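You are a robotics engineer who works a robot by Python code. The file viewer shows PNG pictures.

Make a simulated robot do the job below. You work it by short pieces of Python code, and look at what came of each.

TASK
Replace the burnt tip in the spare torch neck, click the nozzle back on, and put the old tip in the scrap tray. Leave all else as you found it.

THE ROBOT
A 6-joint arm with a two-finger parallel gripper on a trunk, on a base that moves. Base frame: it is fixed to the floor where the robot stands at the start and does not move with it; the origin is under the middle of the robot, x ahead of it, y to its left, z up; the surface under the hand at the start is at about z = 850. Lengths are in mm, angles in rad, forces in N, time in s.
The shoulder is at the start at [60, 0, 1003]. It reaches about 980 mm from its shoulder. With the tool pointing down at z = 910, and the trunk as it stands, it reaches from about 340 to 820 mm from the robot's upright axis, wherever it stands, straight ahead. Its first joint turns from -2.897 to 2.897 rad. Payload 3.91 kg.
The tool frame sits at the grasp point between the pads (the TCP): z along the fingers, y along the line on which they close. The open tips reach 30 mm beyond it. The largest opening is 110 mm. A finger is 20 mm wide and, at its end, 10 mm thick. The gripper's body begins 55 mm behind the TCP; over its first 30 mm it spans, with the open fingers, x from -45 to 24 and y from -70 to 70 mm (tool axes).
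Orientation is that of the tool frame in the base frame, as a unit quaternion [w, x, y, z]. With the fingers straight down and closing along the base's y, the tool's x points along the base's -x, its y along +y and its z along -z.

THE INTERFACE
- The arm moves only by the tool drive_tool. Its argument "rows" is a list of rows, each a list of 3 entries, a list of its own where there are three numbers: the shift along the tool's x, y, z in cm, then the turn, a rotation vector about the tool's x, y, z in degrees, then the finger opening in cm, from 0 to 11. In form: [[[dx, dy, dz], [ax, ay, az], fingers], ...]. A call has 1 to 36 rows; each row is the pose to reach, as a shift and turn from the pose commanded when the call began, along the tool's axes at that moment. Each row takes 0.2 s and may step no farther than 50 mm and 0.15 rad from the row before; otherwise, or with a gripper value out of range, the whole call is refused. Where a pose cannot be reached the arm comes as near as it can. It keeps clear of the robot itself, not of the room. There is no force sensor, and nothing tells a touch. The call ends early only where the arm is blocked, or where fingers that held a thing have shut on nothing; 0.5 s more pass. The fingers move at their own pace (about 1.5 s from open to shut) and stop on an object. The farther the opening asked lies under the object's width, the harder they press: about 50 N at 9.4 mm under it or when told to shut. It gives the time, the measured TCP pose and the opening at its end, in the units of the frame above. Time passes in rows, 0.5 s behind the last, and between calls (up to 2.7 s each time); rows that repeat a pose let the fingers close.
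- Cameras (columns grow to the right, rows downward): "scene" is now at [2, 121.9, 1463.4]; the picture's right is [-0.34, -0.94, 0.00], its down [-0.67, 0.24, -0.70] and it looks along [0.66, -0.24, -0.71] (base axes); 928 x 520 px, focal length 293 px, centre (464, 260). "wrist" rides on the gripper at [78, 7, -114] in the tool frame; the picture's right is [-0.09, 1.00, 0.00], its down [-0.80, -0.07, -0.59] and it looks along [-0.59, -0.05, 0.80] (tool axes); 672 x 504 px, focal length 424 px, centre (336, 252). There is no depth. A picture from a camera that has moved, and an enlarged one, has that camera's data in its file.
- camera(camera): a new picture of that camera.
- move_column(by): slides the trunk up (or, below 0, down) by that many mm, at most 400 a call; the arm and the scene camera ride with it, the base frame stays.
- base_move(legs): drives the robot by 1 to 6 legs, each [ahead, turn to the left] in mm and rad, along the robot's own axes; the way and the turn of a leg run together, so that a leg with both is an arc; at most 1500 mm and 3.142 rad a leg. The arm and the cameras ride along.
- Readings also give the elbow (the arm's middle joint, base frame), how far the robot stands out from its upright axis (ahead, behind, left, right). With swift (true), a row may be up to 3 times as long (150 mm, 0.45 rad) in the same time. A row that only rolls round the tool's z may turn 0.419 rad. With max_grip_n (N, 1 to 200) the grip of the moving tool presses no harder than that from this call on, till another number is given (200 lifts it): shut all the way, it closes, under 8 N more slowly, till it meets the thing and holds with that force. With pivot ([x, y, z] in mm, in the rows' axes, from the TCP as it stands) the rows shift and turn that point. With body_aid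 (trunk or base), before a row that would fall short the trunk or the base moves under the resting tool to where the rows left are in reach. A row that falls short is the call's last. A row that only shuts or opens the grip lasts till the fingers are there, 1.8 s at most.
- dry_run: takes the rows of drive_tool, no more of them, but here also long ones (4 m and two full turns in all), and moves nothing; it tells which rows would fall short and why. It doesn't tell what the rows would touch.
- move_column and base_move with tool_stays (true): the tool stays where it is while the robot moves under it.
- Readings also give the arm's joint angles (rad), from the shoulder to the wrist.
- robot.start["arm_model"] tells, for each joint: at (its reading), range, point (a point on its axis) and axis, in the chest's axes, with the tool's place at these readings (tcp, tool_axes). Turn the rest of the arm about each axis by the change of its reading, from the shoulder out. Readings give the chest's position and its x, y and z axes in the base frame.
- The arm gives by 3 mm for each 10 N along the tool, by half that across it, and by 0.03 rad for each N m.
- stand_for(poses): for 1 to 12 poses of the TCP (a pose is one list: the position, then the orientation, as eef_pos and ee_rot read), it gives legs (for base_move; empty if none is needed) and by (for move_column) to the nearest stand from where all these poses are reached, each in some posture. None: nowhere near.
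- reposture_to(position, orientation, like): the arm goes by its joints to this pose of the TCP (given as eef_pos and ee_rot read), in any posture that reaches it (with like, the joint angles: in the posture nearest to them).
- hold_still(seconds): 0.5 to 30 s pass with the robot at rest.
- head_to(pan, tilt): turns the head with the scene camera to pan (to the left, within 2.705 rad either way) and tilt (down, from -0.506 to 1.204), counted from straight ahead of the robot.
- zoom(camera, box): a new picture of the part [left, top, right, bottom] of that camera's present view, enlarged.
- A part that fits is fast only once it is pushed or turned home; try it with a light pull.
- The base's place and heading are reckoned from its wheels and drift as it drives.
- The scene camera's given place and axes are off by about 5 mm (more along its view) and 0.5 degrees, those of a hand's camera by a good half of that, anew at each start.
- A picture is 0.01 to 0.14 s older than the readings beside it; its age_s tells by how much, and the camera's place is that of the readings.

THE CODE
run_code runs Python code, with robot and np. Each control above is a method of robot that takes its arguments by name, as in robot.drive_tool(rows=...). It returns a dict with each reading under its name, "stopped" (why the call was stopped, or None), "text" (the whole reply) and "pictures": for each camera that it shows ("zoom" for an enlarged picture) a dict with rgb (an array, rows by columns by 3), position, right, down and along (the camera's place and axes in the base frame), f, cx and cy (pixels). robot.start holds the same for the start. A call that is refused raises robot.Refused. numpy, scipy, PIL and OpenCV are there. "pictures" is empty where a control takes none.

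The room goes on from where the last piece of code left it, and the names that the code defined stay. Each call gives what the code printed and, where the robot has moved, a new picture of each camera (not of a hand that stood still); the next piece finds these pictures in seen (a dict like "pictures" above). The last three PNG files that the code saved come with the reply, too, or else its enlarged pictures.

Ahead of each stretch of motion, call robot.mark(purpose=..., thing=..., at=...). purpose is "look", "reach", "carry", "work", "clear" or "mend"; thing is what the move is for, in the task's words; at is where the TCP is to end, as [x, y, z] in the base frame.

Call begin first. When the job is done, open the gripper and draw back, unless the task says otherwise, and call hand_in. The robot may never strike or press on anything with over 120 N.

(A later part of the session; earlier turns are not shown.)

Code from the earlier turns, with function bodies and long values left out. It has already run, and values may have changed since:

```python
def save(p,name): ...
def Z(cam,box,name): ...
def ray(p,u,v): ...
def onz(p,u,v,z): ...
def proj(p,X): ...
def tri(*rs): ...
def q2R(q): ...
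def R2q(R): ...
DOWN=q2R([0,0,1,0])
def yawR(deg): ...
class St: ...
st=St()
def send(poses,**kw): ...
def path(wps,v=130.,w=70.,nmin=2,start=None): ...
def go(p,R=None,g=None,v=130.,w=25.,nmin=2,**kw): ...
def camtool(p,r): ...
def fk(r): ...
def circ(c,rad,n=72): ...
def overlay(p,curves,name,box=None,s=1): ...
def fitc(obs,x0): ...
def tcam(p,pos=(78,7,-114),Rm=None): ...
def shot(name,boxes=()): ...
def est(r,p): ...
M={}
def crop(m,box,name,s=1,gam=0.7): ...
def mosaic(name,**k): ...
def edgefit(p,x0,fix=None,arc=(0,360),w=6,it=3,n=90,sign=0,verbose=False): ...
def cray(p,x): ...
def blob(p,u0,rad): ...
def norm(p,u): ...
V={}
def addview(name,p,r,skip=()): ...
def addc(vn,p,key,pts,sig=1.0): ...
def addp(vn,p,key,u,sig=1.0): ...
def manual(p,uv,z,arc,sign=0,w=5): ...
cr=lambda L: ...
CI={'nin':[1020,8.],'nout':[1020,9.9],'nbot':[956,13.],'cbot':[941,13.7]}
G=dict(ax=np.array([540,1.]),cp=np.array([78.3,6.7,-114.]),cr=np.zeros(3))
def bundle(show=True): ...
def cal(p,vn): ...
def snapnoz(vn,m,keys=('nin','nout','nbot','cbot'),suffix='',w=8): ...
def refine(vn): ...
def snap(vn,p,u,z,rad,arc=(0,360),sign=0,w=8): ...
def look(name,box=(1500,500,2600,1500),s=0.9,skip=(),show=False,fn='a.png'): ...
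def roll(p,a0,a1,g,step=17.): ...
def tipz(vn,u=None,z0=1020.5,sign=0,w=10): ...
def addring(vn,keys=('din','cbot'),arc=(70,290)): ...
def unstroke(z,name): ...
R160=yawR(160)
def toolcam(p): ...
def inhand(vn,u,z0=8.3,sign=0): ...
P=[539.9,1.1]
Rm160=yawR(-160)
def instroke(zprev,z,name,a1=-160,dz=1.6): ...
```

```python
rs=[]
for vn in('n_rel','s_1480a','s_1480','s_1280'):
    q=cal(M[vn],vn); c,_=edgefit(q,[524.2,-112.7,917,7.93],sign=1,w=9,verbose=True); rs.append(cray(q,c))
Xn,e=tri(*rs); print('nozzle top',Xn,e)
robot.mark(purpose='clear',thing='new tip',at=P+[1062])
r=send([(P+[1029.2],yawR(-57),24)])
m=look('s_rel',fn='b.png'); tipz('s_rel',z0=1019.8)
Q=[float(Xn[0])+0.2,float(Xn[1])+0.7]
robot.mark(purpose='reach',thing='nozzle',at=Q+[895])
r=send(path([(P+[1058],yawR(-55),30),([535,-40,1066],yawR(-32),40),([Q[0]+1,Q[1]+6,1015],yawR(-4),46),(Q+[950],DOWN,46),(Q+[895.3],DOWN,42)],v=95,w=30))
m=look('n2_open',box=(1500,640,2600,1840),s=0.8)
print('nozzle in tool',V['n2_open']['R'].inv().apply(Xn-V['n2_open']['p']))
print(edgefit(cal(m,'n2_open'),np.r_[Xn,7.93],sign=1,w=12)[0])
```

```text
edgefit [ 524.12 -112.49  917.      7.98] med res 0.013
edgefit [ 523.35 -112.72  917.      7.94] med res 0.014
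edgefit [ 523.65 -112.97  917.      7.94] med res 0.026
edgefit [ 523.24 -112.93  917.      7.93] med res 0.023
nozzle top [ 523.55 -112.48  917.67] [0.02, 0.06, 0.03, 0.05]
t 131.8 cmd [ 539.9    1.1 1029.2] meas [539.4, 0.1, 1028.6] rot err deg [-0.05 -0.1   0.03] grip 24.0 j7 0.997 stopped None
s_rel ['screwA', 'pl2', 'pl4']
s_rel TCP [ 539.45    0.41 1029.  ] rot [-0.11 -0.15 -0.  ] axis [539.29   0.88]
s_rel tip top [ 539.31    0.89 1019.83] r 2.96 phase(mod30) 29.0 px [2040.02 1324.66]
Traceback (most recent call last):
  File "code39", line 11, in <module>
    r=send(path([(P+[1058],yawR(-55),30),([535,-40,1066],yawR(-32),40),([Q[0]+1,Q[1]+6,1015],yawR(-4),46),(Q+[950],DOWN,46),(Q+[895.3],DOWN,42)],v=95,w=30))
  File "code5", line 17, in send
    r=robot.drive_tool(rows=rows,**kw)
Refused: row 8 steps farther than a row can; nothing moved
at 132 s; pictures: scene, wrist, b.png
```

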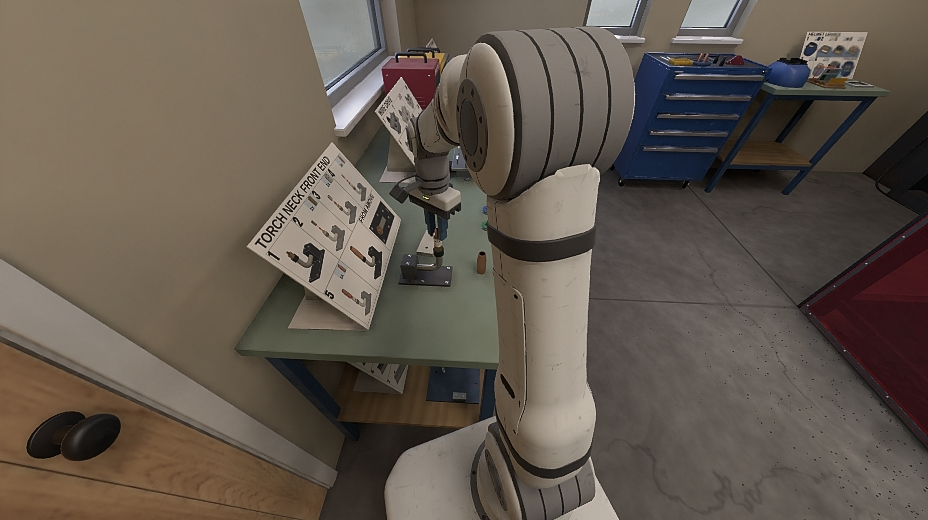

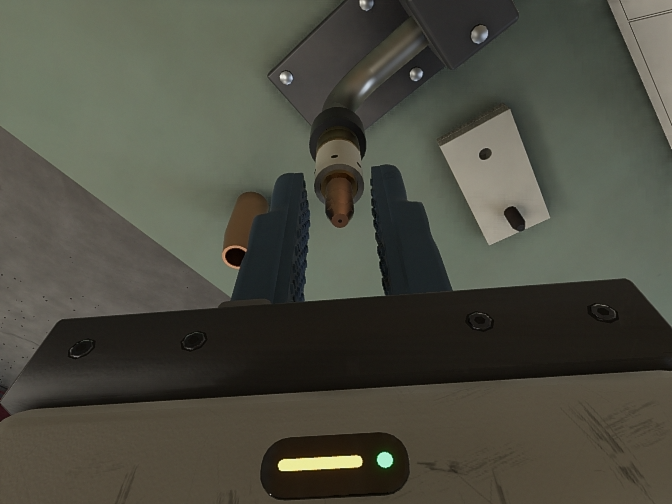

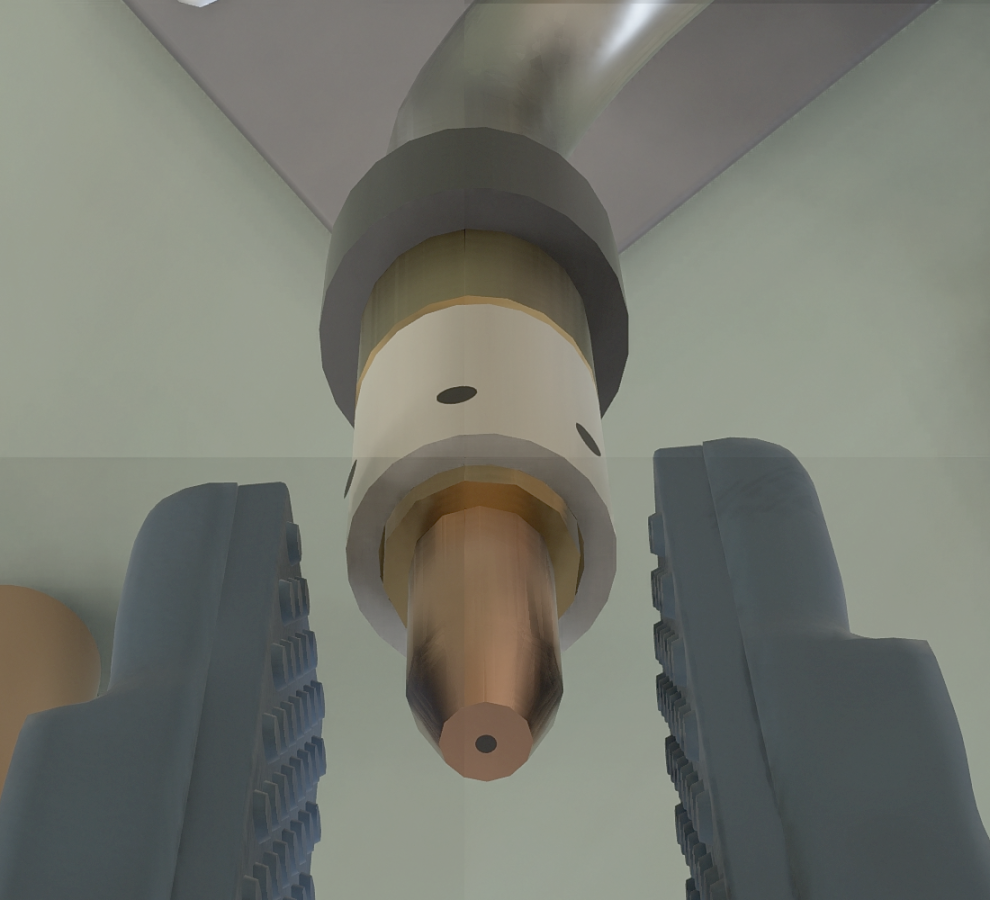

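```python
_path=path
def path(wps,v=130.,w=30.,nmin=2,start=None):
    for k in range(20):
        ps=_path(wps,v,w,nmin,start); A=[start or (st.p,st.R,st.g)]+ps
        dp=max(np.linalg.norm(b[0]-a[0]) for a,b in zip(A,A[1:])); dr=max((b[1]*a[1].inv()).magnitude() for a,b in zip(A,A[1:]))
        if dp<48 and dr<0.145: return ps
        if dp>=48: v*=.92
        if dr>=.145: w*=.92
robot.mark(purpose='reach',thing='nozzle',at=Q+[895])
r=send(path([(P+[1058],yawR(-55),30),([535,-40,1066],yawR(-32),40),([Q[0]+1,Q[1]+6,1015],yawR(-4),46),(Q+[950],DOWN,46),(Q+[895.8],DOWN,42)],v=95,w=28))
m=look('n2_open',box=(1500,640,2600,1840),s=0.8)
print('nozzle in tool',V['n2_open']['R'].inv().apply(Xn-V['n2_open']['p']))
print(edgefit(cal(m,'n2_open'),np.r_[Xn,7.93],sign=1,w=12)[0])
```

```text
t 135.9 cmd [ 523.75 -111.78  895.8 ] meas [523.8, -113.7, 895.4] rot err deg [0.11 0.11 0.  ] grip 42.8 j7 -0.239 stopped None
n2_open ['pl2', 'pl3']
n2_open TCP [ 523.78 -112.31  895.78] rot [ 0.06  0.04 -0.03] axis [539.29   0.88]
nozzle in tool [  0.25  -0.15 -21.89]
[ 523.4  -112.43  917.67    7.93]
at 136 s; pictures: scene, wrist, a.png
```

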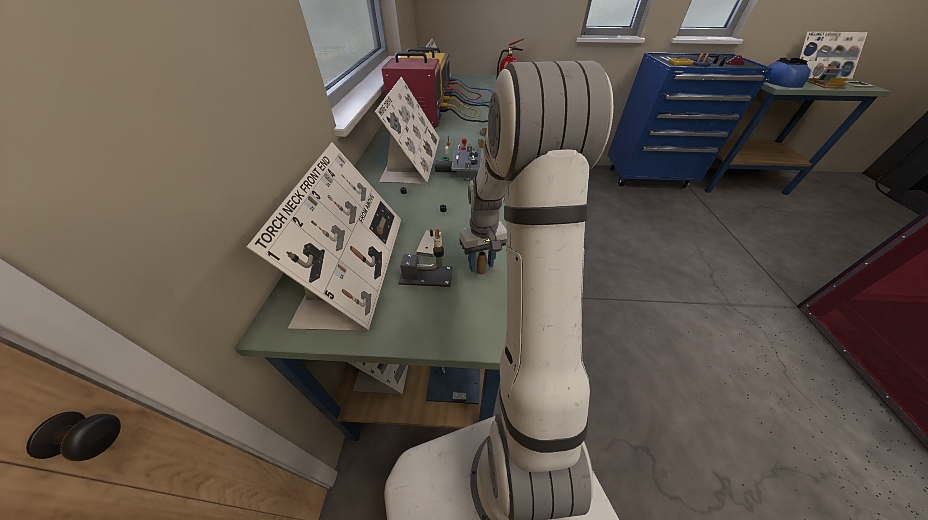

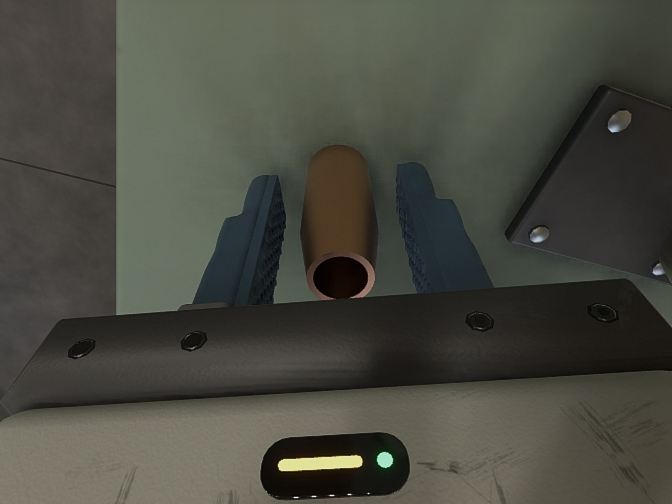

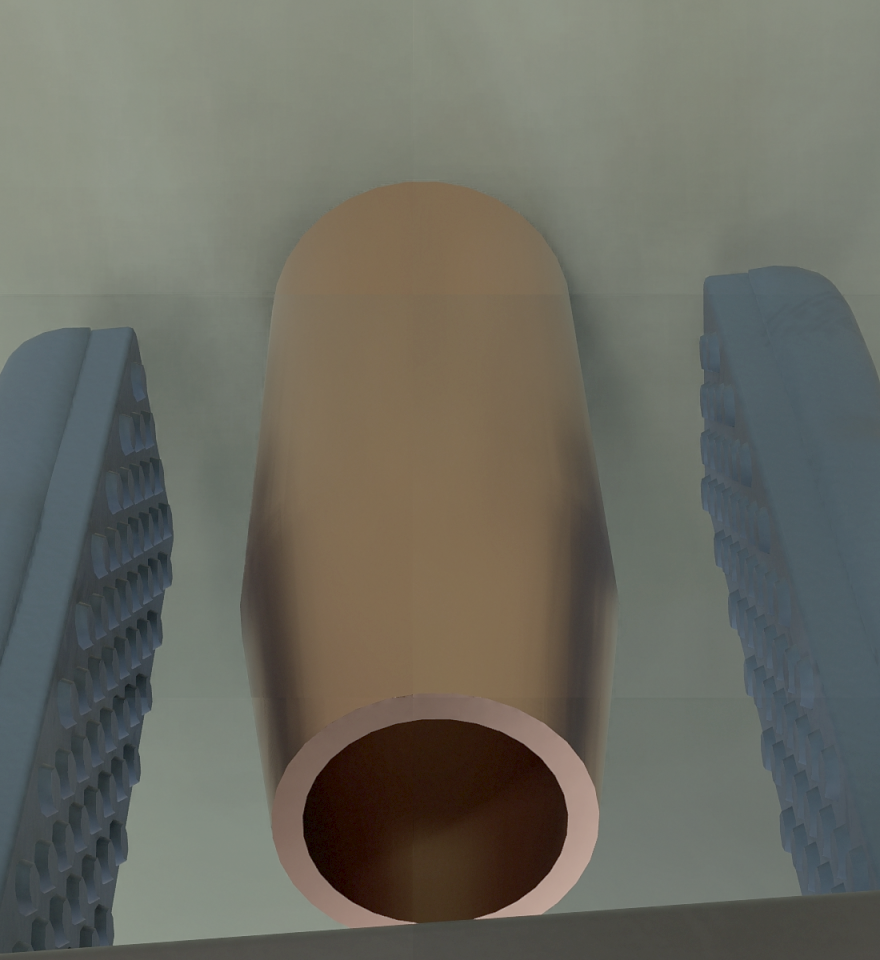

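```python
r=send([(Q+[895.8],DOWN,33),(Q+[895.8],DOWN,0)])
assert 23<r['grip_width']<27
P=[540.0,0.9]
robot.mark(purpose='carry',thing='nozzle',at=P+[1001])
r=send(path([(Q+[935],DOWN,0),([526,-103,1025],DOWN,0),([533,-55,1084],DOWN,0),([539.4,-6,1088],DOWN,0),(P+[1074],DOWN,0)],v=100)+[(P+[z],DOWN,0) for z in(1066,1059,1053,1050)])
m=look('n2_over',box=(1500,440,2600,1840),s=0.7)
def nozzle_in_hand(vn):
    q=toolcam(M[vn]); a,_=edgefit(q,[0.3,0,-21.9,7.93],sign=1,w=14,it=4); b,_=edgefit(q,[0.3,0,46.2,12.97],arc=(-70,70),w=8,fix=12.97)
    w=lambda c:V[vn]['R'].apply(c[:3])+V[vn]['p']
    print('top',a,w(a),'bottom',b,w(b)); return w(a),w(b)
nozzle_in_hand('n2_over')
S8=Z('scene',[405,200,475,265],'b.png')
```

```text
t 136.8 cmd [ 523.75 -111.78  895.8 ] meas [524.0, -113.6, 895.0] rot err deg [0.11 0.11 0.  ] grip 25.3 j7 -0.239 stopped None
t 140.8 cmd [ 540.     0.9 1050. ] meas [541.3, -0.2, 1048.8] rot err deg [0.11 0.23 0.  ] grip 25.3 j7 -0.002 stopped None
n2_over ['screwA', 'screwB', 'pl1', 'pl2', 'pl3', 'pl4']
n2_over TCP [ 540.09   -0.33 1049.29] rot [ 0.1   0.14 -0.02] axis [539.3    0.89]
top [  0.29   0.14 -21.9    7.96] [ 539.85   -0.23 1071.19] bottom [ 0.28 -0.03 46.2  12.97] [ 539.69   -0.28 1003.09]
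at 141 s; pictures: scene, wrist, a.png, b.png
```

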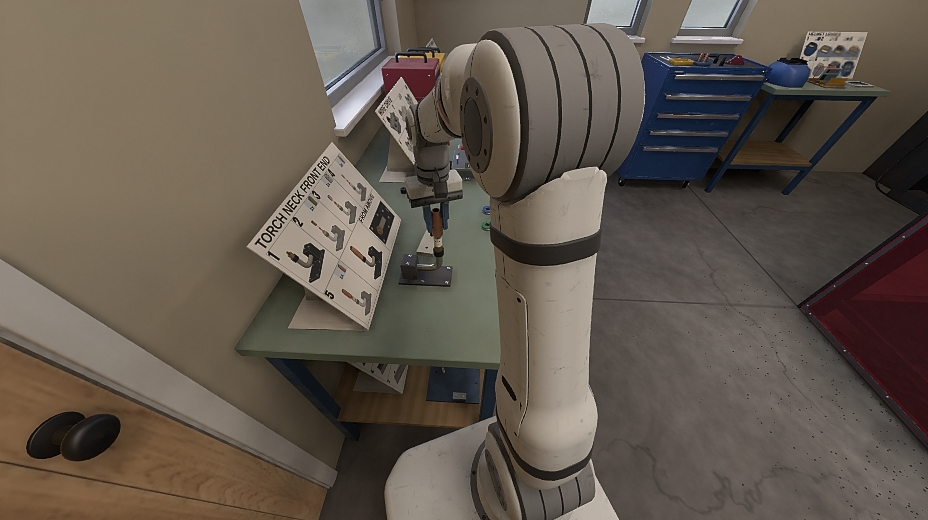

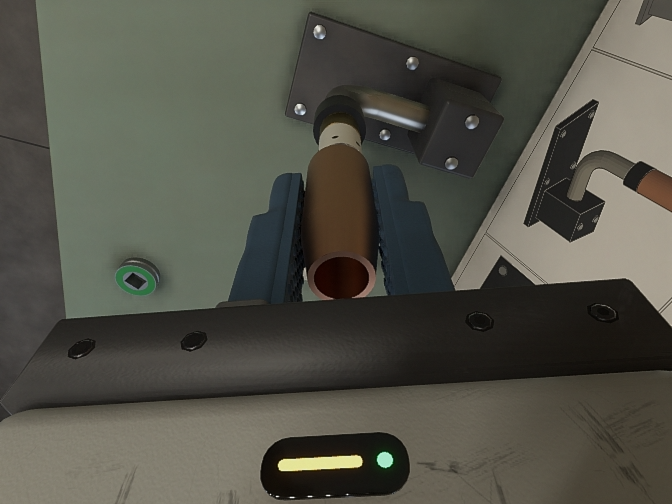

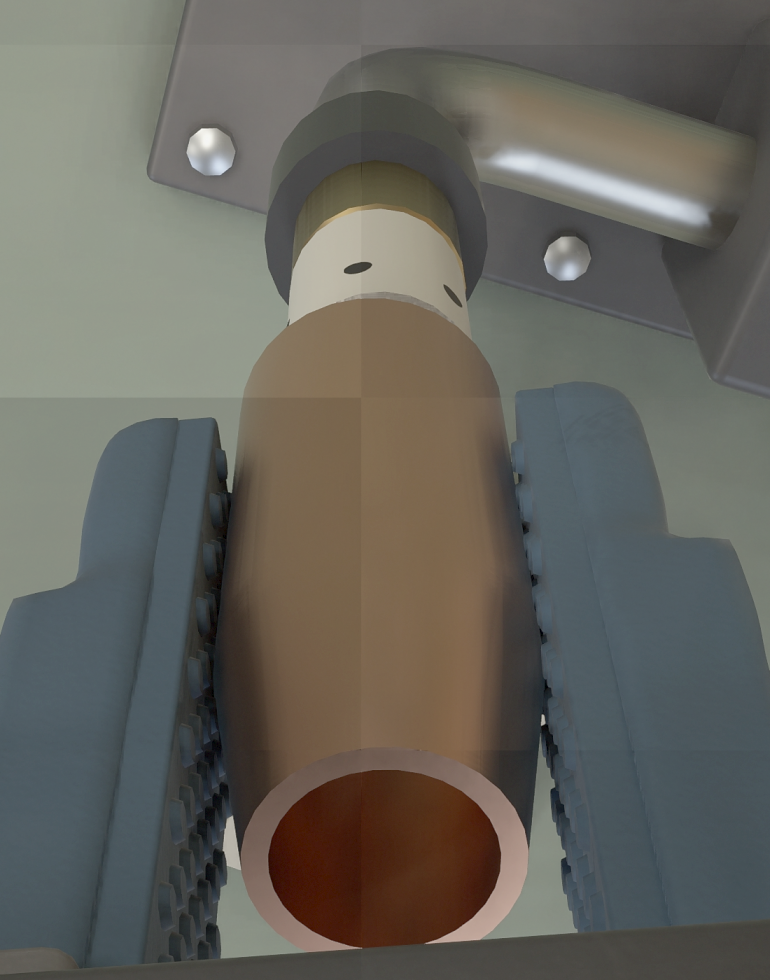

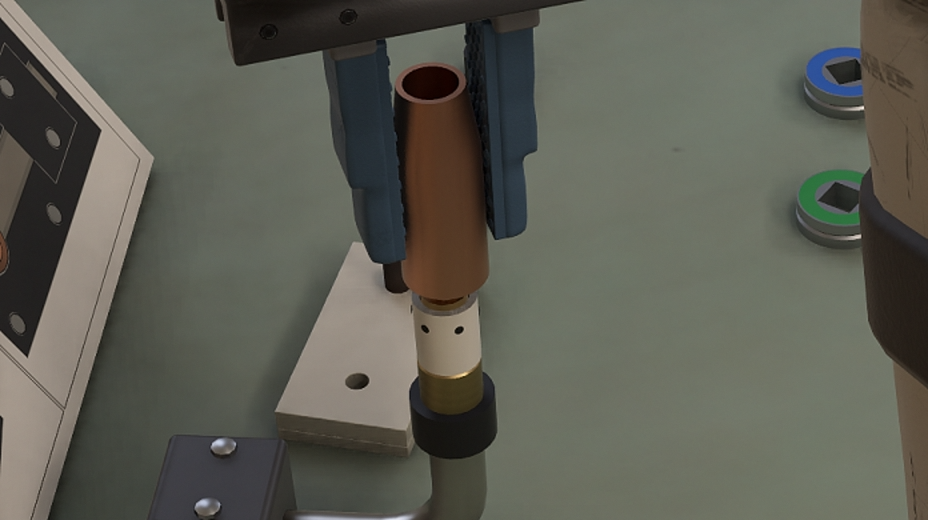

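```python
P=[539.6,2.0]
r=send([(P+[1048],DOWN,0),(P+[1045.5],DOWN,0),(P+[1044],DOWN,0)])
m=look('n2_b',box=(1500,440,2600,1840),s=0.7,fn='b.png'); t,b=nozzle_in_hand('n2_b')
dv=G['ax']-b[:2]; print(dv)
if np.linalg.norm(dv)<0.9:
    P=[P[0]+0.7*dv[0],P[1]+0.7*dv[1]]
    r=send([(P+[z],DOWN,0) for z in(1042.5,1040,1037,1033)])
    if fk(r)[0][2]<1035:
        r=send([(P+[z],DOWN,0) for z in(1029,1024,1019,1014,1009,1005,1002,1000)])
    m=look('n2_c',box=(1500,440,2600,1840),s=0.7); t,b=nozzle_in_hand('n2_c'); print(CI)
```

```text
t 141.8 cmd [ 539.6    2.  1044. ] meas [540.7, 1.8, 1043.2] rot err deg [0.11 0.11 0.  ] grip 25.3 j7 0.003 stopped None
n2_b ['screwA', 'screwB', 'pl1', 'pl2', 'pl3', 'pl4']
n2_b TCP [ 539.81    1.65 1043.8 ] rot [ 0.11  0.09 -0.02] axis [539.3   0.9]
top [  0.29   0.14 -21.9    7.96] [ 539.55    1.75 1065.7 ] bottom [ 0.28 -0.02 46.2  12.97] [539.45   1.72 997.6 ]
[-0.15 -0.81]
t 143.0 cmd [ 539.49    1.43 1033.  ] meas [539.4, -0.4, 1032.4] rot err deg [0.11 0.11 0.  ] grip 25.3 j7 0.0 stopped None
t 144.8 cmd [ 539.49    1.43 1000.  ] meas [539.5, 0.6, 1004.3] rot err deg [ 0.34 -0.11  0.11] grip 25.3 j7 -0.003 stopped None
n2_c ['screwA', 'screwB', 'pl1', 'pl2', 'pl3', 'pl4']
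n2_c TCP [ 539.53    0.73 1004.76] rot [ 0.29 -0.11 -0.02] axis [539.29   0.91]
top [  0.31   0.12 -21.9    7.97] [ 539.18    0.74 1026.66] bottom [ 0.29 -0.02 46.2  12.97] [539.32   0.94 958.56]
{'nin': array([1022.56,    7.94]), 'nout': array([1022.55,    9.8 ]), 'nbot': array([954.36,  12.99]), 'cbot': array([938.35,  13.48]), 'din': array([994.82,   7.52])}
at 145 s; pictures: scene, wrist, b.png, a.png
```

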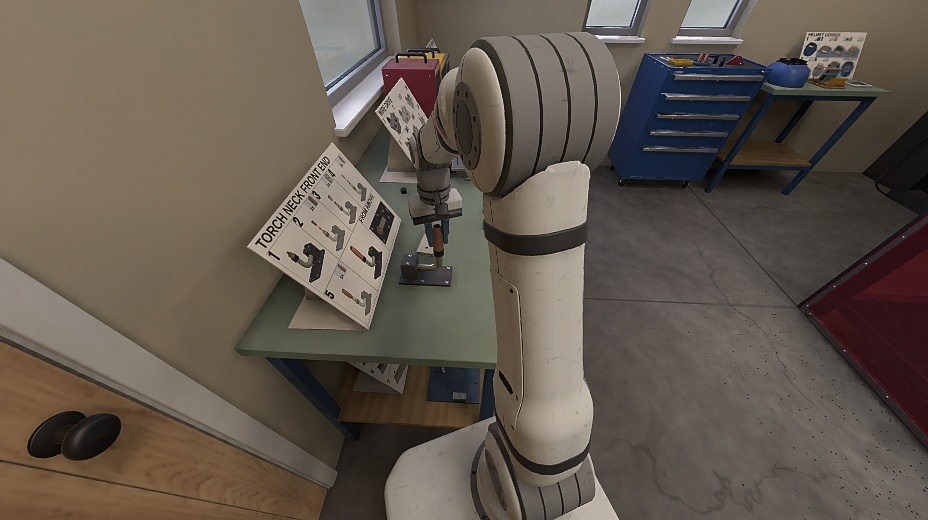

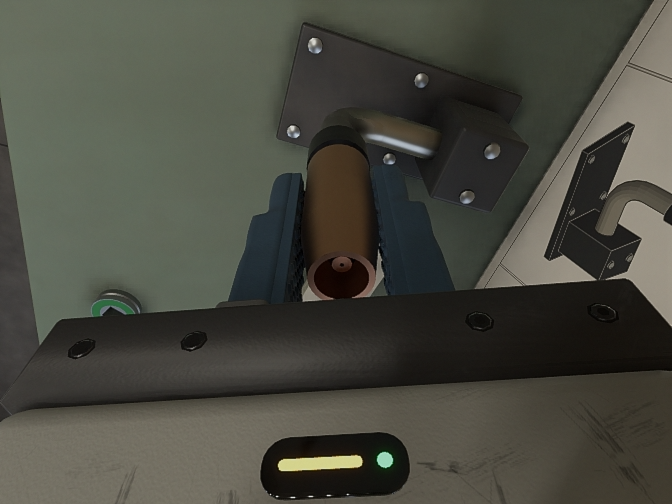

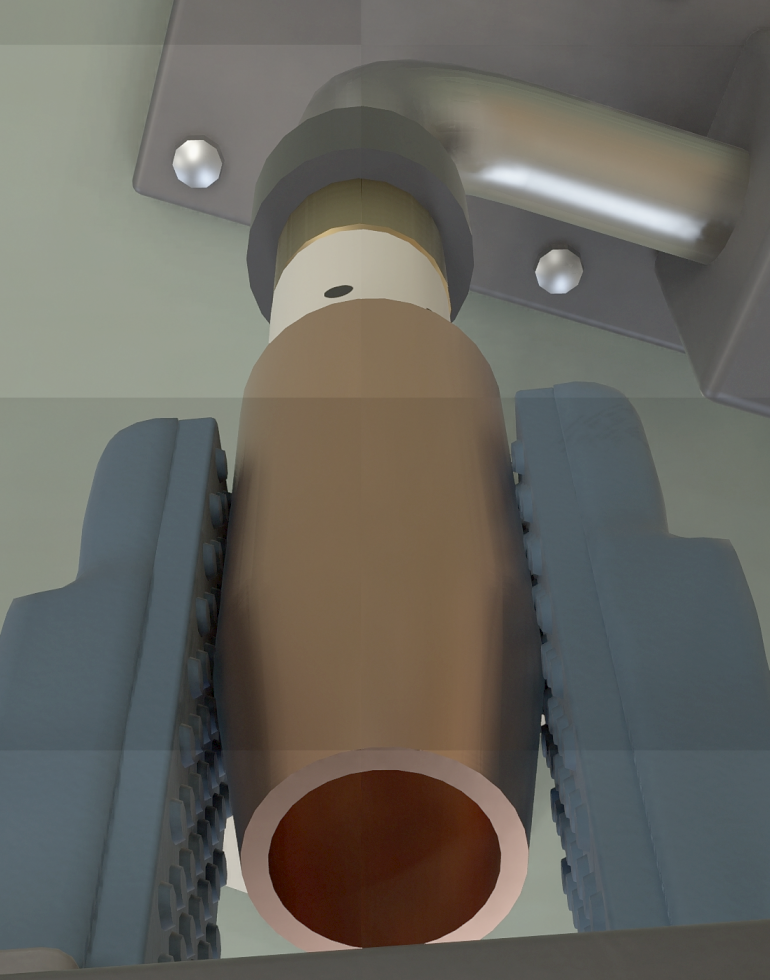

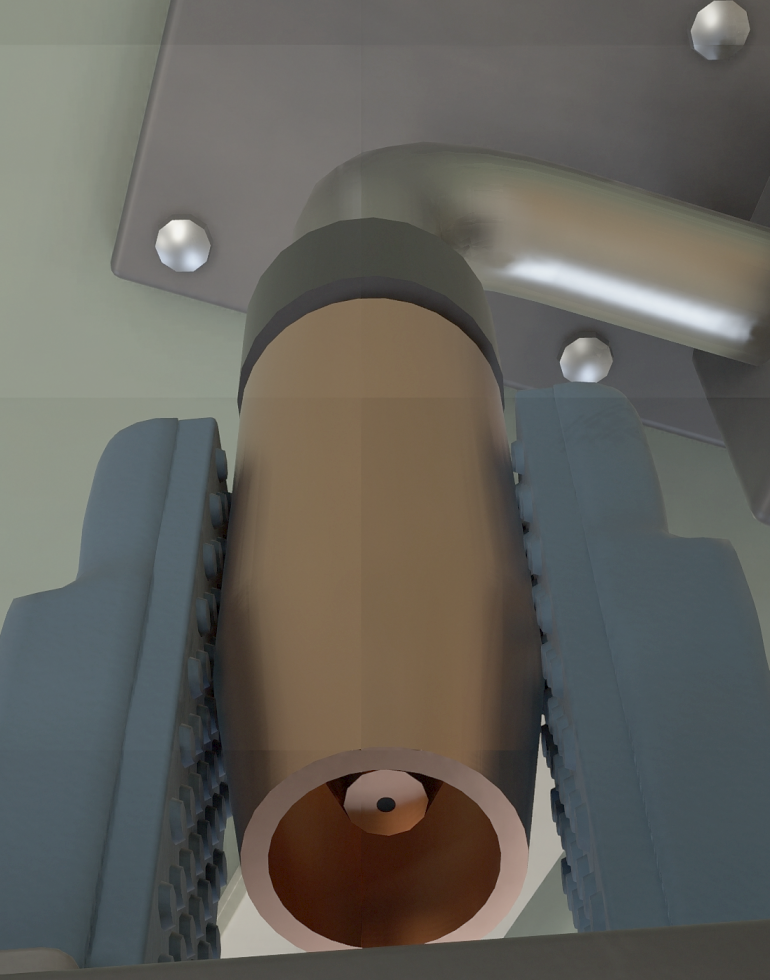

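```python
robot.mark(purpose='work',thing='nozzle',at=P+[1000.5])
r=send([(P+[z],DOWN,0) for z in(998,996,994,992.5)])
m=look('n2_d',box=(1500,440,2600,1840),s=0.7); t,b=nozzle_in_hand('n2_d')
```

```text
t 145.8 cmd [539.49   1.43 992.5 ] meas [539.6, 0.8, 999.6] rot err deg [ 0.11 -0.23  0.  ] grip 25.2 j7 0.002 stopped None
n2_d ['screwA', 'screwB', 'pl1', 'pl2', 'pl3', 'pl4']
n2_d TCP [ 539.5     0.88 1000.34] rot [ 0.1  -0.2  -0.02] axis [539.29   0.92]
top [  0.29   0.11 -21.9    7.96] [ 539.13    0.95 1022.24] bottom [ 0.26 -0.02 46.2  12.97] [539.39   0.94 954.14]
at 146 s; pictures: scene, wrist, a.png
```

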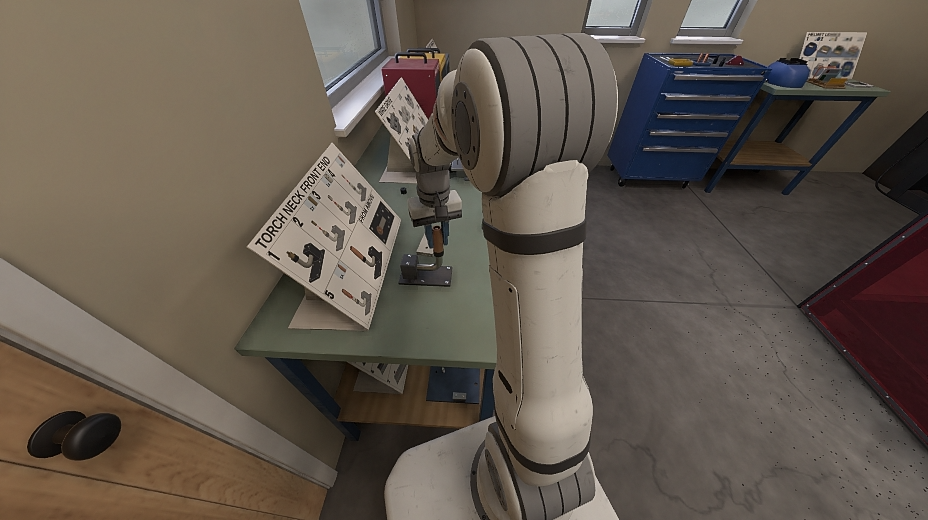

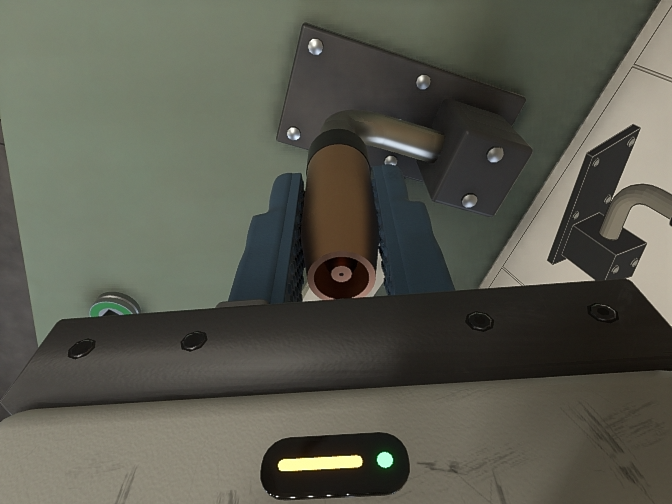

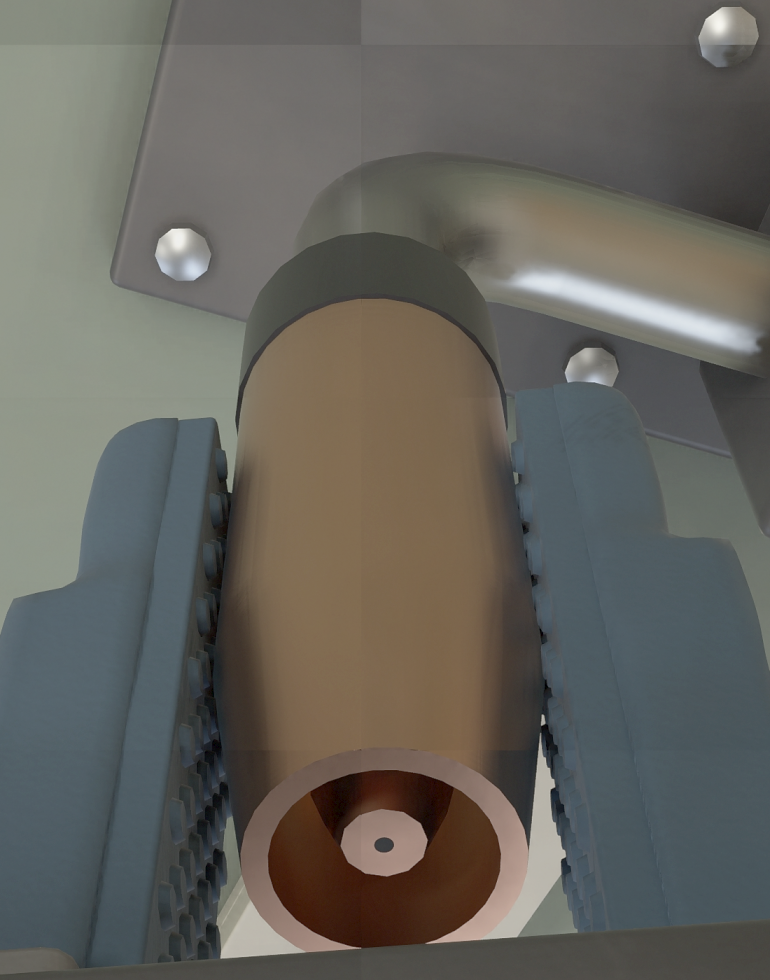

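```python
r=send([(P+[z],DOWN,0) for z in(996,999.5,1002,1003.2)])
m=look('n2_e',box=(1500,440,2600,1840),s=0.7); t,b=nozzle_in_hand('n2_e')
```

```text
t 146.8 cmd [ 539.49    1.43 1003.2 ] meas [539.9, 0.8, 999.6] rot err deg [ 0.    0.11 -0.23] grip 25.2 j7 0.002 stopped None
n2_e ['screwA', 'screwB', 'pl1', 'pl2', 'pl3', 'pl4']
n2_e TCP [ 539.56    0.82 1000.36] rot [ 0.11  0.01 -0.03] axis [539.3    0.93]
top [  0.28   0.11 -21.9    7.96] [ 539.28    0.88 1022.26] bottom [ 0.27 -0.02 46.2  12.97] [539.28   0.88 954.16]
at 147 s; pictures: scene, wrist, a.png
```

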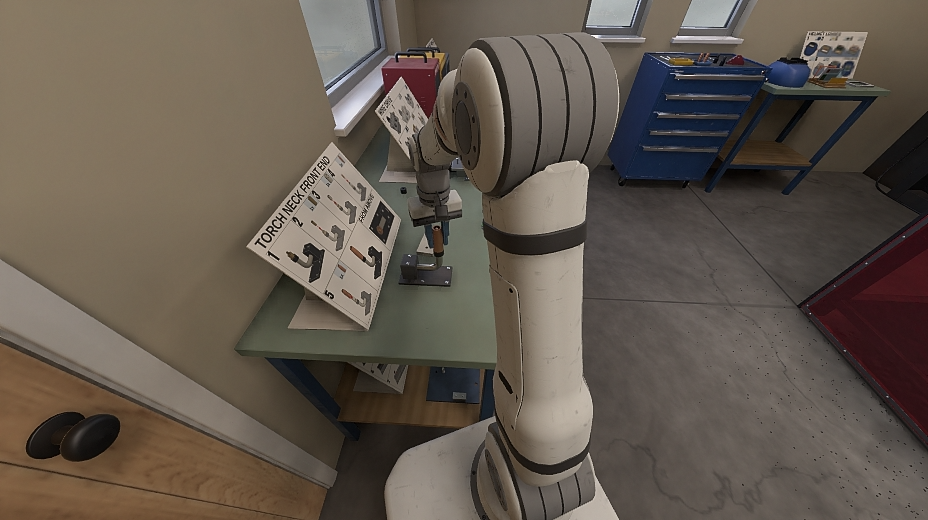

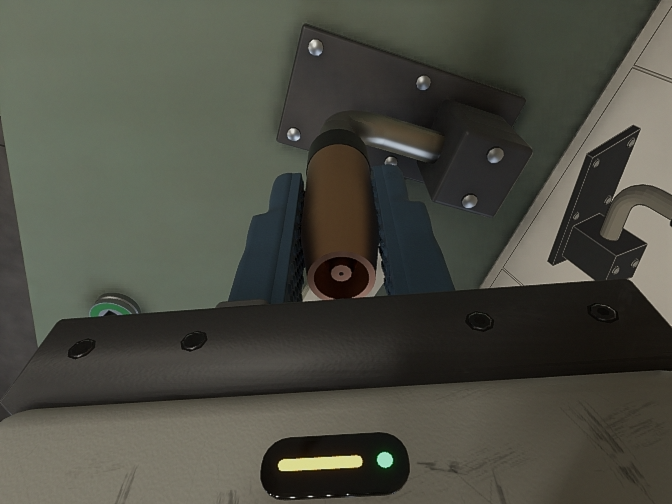

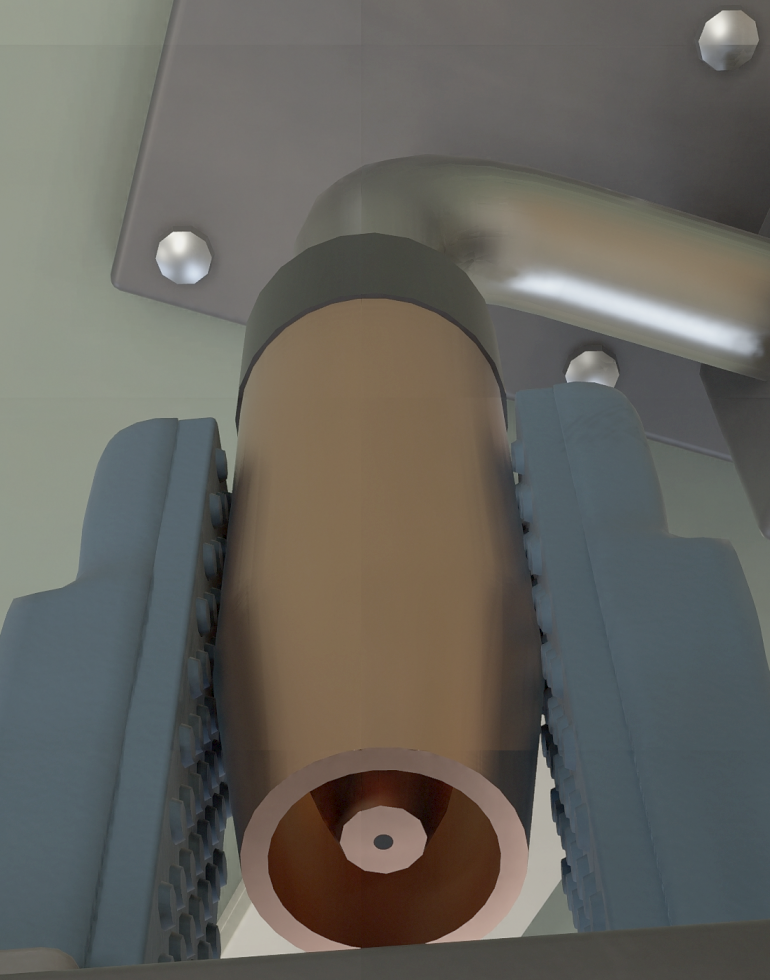

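```python
robot.mark(purpose='clear',thing='nozzle',at=P+[1062])
r=send([(P+[1000.3],DOWN,0),(P+[1000.3],DOWN,44)])
m=look('n2_rel',box=(1500,440,2600,1840),s=0.6,fn='c.png')
q=cal(m,'n2_rel'); print(edgefit(q,np.r_[G['ax'],CI['nin']],sign=1)[0])
H=[700.9,-16.5]; R35=yawR(35)
robot.mark(purpose='reach',thing='old tip',at=H+[897])
r=send(path([(P+[1058],DOWN,44),([590,-4,1068],yawR(14),36),([682,-15,1010],yawR(32),28),(H+[945],R35,25),(H+[897],R35,25)],v=95,w=28))
m=mosaic('o_open',x0=224,x1=448); print(est(r,m)); crop(m,[1400,600,2600,1840],'a.png',0.6)
c=inhand('o_open',(2040,1322),z0=10.3)
S9=Z('scene',[395,200,475,290],'b.png')
```

```text
t 147.7 cmd [ 539.49    1.43 1000.3 ] meas [540.7, 0.4, 999.5] rot err deg [ 0.11  0.23 -0.11] grip 43.9 j7 0.002 stopped None
n2_rel ['screwA', 'screwB', 'pl1', 'pl2', 'pl3', 'pl4']
n2_rel TCP [ 539.99    0.84 1000.4 ] rot [ 0.11  0.16 -0.02] axis [539.3    0.93]
[ 539.28    0.89 1022.54    7.93]
t 151.7 cmd [700.9 -16.5 897. ] meas [700.1, -16.8, 896.2] rot err deg [-0.14  0.07 -0.2 ] grip 25.3 j7 -0.635 stopped None
    [700.1 -16.8 896.2] [-0.14  0.07 -0.2 ]
    [701.14 -16.55 897.08] [ 0.    0.03 -0.1 ]
    [701.07 -16.82 897.15] [ 0.14  0.12 -0.01]
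[700.77 -16.72 896.81]
edgefit [ 0.27 -0.1  10.3   2.96] med res 0.026
at 152 s; pictures: scene, wrist, c.png, a.png, b.png
```

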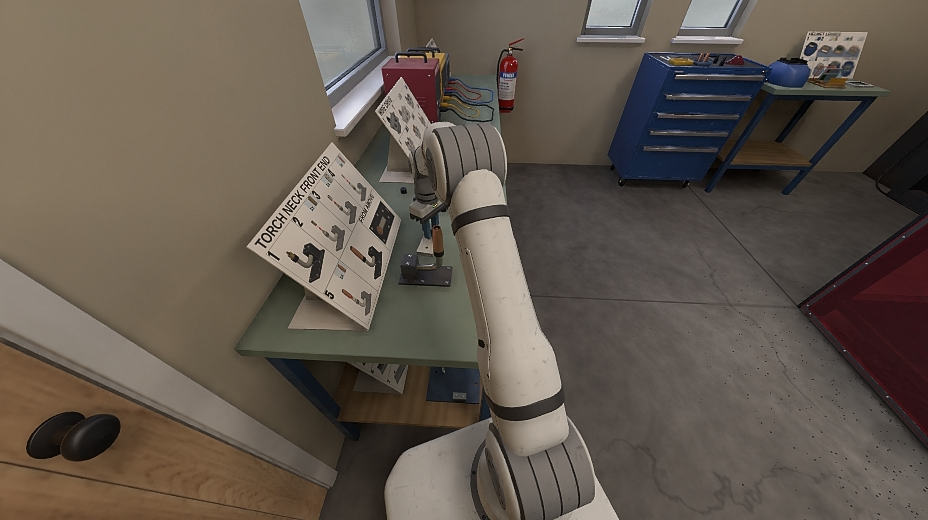

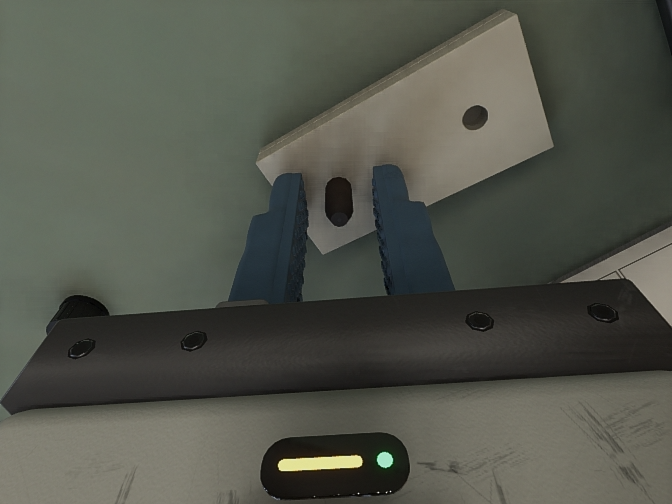

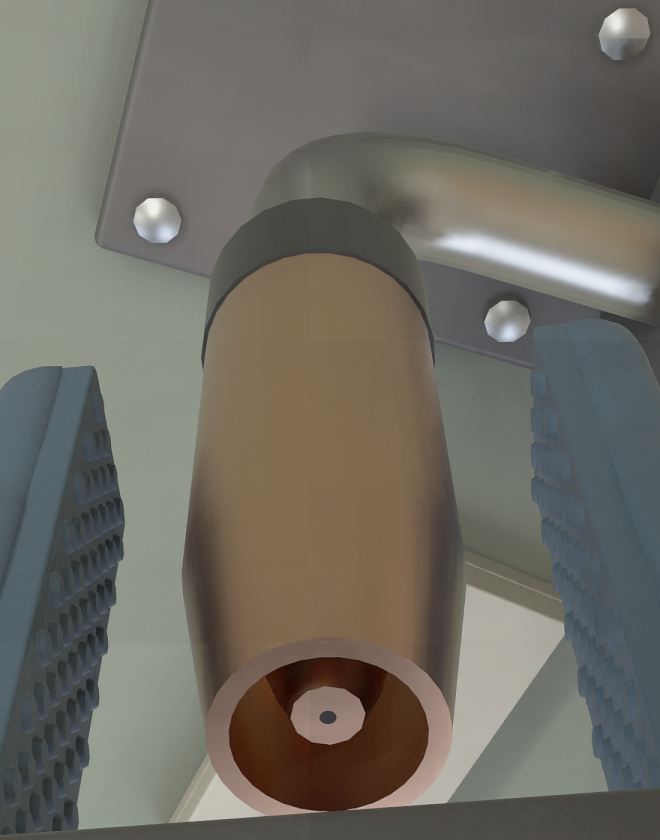

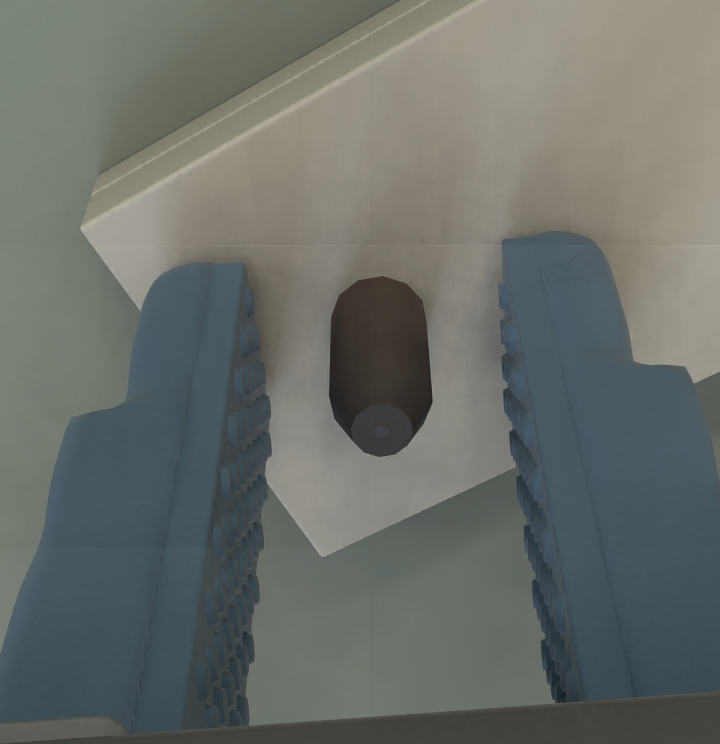

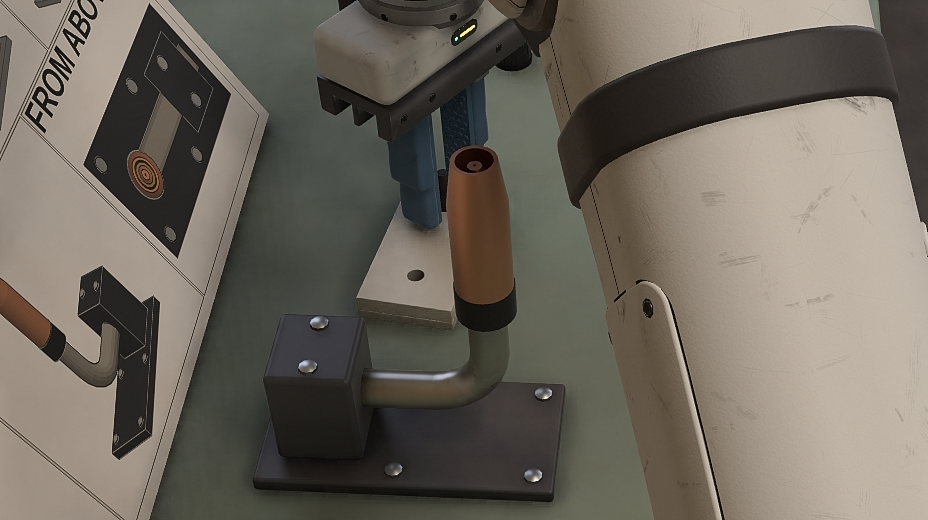

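```python
SA=seen['scene']
C1=Z('scene',[595,35,795,200],'a.png')
C2=Z('scene',[660,45,730,80],'b.png')
C3=Z('scene',[300,330,640,520],'c.png')
for n,u,v,z in[('wheelL',622,186,0),('wheelR',686,187,0),('wall',510,163,0),('wall',608,165,0),('screen',798,306,0),('screen',928,455,0),('benchleg',708,192,0),('tablecorner',237,350,850),('tablefar',497,78,850),('tableedge',506,190,850),('leg',355,440,0),('door',335,487,0)]:
    print(n,onz(SA,u,v,z))
print(st.r['text'])
```

```text
wheelL [ 1765.9 -2072.3     0. ]
wheelR [ 1551.79 -2618.25     0.  ]
wall [ 2518.95 -1287.59     0.  ]
wall [ 2141.04 -2215.31     0.  ]
screen [  302.79 -2137.32     0.  ]
screen [ -397.39 -1821.3      0.  ]
benchleg [ 1420.48 -2735.55     0.  ]
tablecorner [474.27 495.79 850.  ]
tablefar [2287.8  -961.48  850.  ]
tableedge [ 868.36 -359.85  850.  ]
leg [478.69 456.23   0.  ]
door [337.46 546.16   0.  ]
clock: 151.7
eef_pos: [700.1, -16.8, 896.2]
ee_rot: [-0.001, -0.299, 0.954, -0.001]
grip_width: 25.3
joint angles: [0.026, 0.77, 0.0, 1.351, 0.0, 1.021, -0.635]
elbow: [367.8, -7.4, 1265.9]
joints allow a turn about the tool's z of: [3.665, -2.269]
trunk travel left (down, up): [-428.0, 182.0]
robot x, y, heading: [-3.4, 1.3, -0.001]
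stands out: [752.0, 260.0, 263.0, 263.0]
chest position: [0.8, 0.1, 1002.4]
chest axes: [[1.0, 0.0, -0.0003], [0.0, 1.0, 0.0], [0.0003, 0.0, 1.0]]
head pan, tilt: [-0.344, 0.794]
at 152 s; pictures: a.png, b.png, c.png
```

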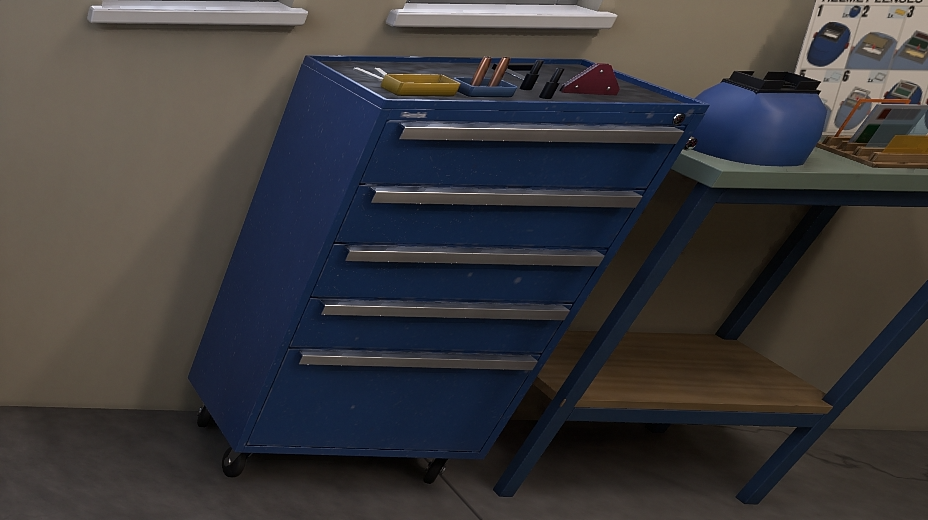

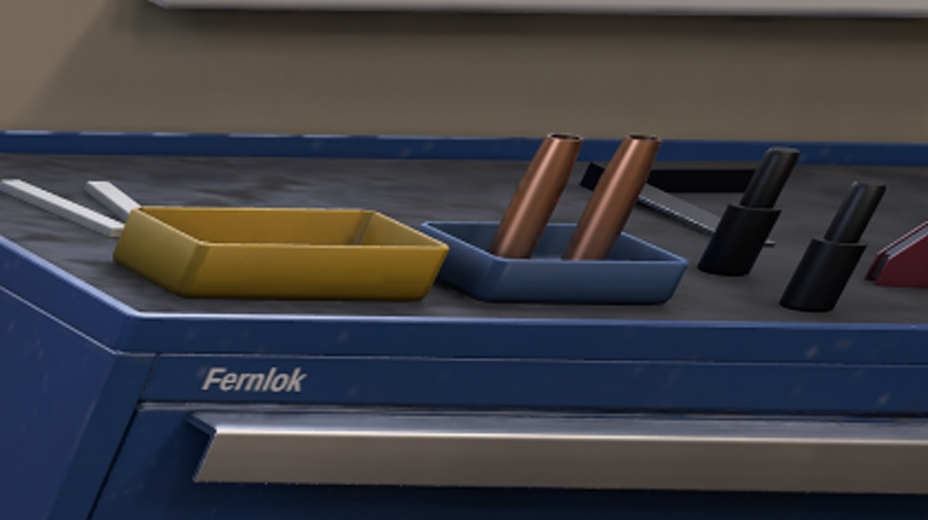

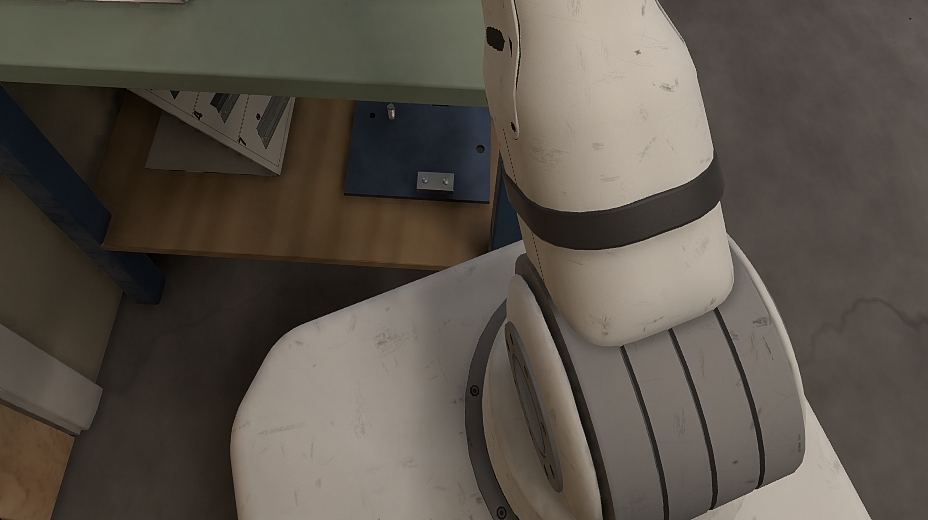

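```python
o,d=ray(C1,383,100); B=onz(C1,233,476,0); print('wheel',B)
t=np.linalg.norm(B[:2]-o[:2])/np.linalg.norm(d[:2]); print('top corner',o+d*(t-40))
for h in(200,300,400): print(h,[onz(C3,u,v,h)[:2] for u,v in[(232,450),(240,400),(290,330),(520,240),(800,400),(865,518)]])
r=send([(H+[897],R35,17),(H+[897],R35,0)],max_grip_n=30)
assert 7.5<r['grip_width']<10.6
robot.mark(purpose='carry',thing='old tip',at=[540,-90,1170])
r=send(path([(H+[915],R35,0),([690,-24,985],yawR(32),0),([620,-60,1110],yawR(14),0),([540,-90,1170],DOWN,0)],v=120,w=28))
robot.mark(purpose='look',thing='way to the scrap tray',at=[540,-90,1170])
r=robot.head_to(pan=-2.4,tilt=0.7); print(r['text'])
```

```text
wheel [ 1766.34 -2069.28     0.  ]
top corner [ 1762.07 -2022.06   951.79]
200 [array([213.87, 329.82]), array([261.06, 312.09]), array([315.35, 235.68]), array([ 313.05, -101.19]), array([  18.25, -364.67]), array([-102.88, -365.75])]
300 [array([197.13, 313.36]), array([240.58, 297.03]), array([290.58, 226.67]), array([288.46, -83.54]), array([  16.99, -326.17]), array([ -94.55, -327.16])]
400 [array([180.39, 296.89]), array([220.11, 281.97]), array([265.81, 217.65]), array([263.88, -65.89]), array([  15.74, -287.66]), array([ -86.22, -288.57])]
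t 153.2 cmd [700.9 -16.5 897. ] meas [699.7, -16.5, 896.4] rot err deg [-0.14  0.07 -0.2 ] grip 8.8 j7 -0.635 stopped None
t 156.8 cmd [ 540.  -90. 1170.] meas [539.1, -91.1, 1168.0] rot err deg [0.11 0.   0.  ] grip 8.8 j7 -0.188 stopped None
clock: 159.2
eef_pos: [539.3, -90.9, 1167.9]
ee_rot: [0.0, 0.0, 1.0, 0.001]
grip_width: 8.8
joint angles: [0.188, 0.201, 0.0, 1.51, 0.003, 1.433, -0.188]
elbow: [173.1, -22.7, 1386.6]
trunk travel left (down, up): [-428.0, 182.0]
robot x, y, heading: [-3.4, 1.3, -0.001]
stands out: [585.0, 260.0, 263.0, 263.0]
chest position: [0.6, 0.1, 1002.4]
chest axes: [[1.0, 0.0, -0.0001], [0.0, 1.0, 0.0], [0.0001, 0.0, 1.0]]
head pan, tilt: [-2.4, 0.702]
at 159 s; pictures: scene, wrist
```

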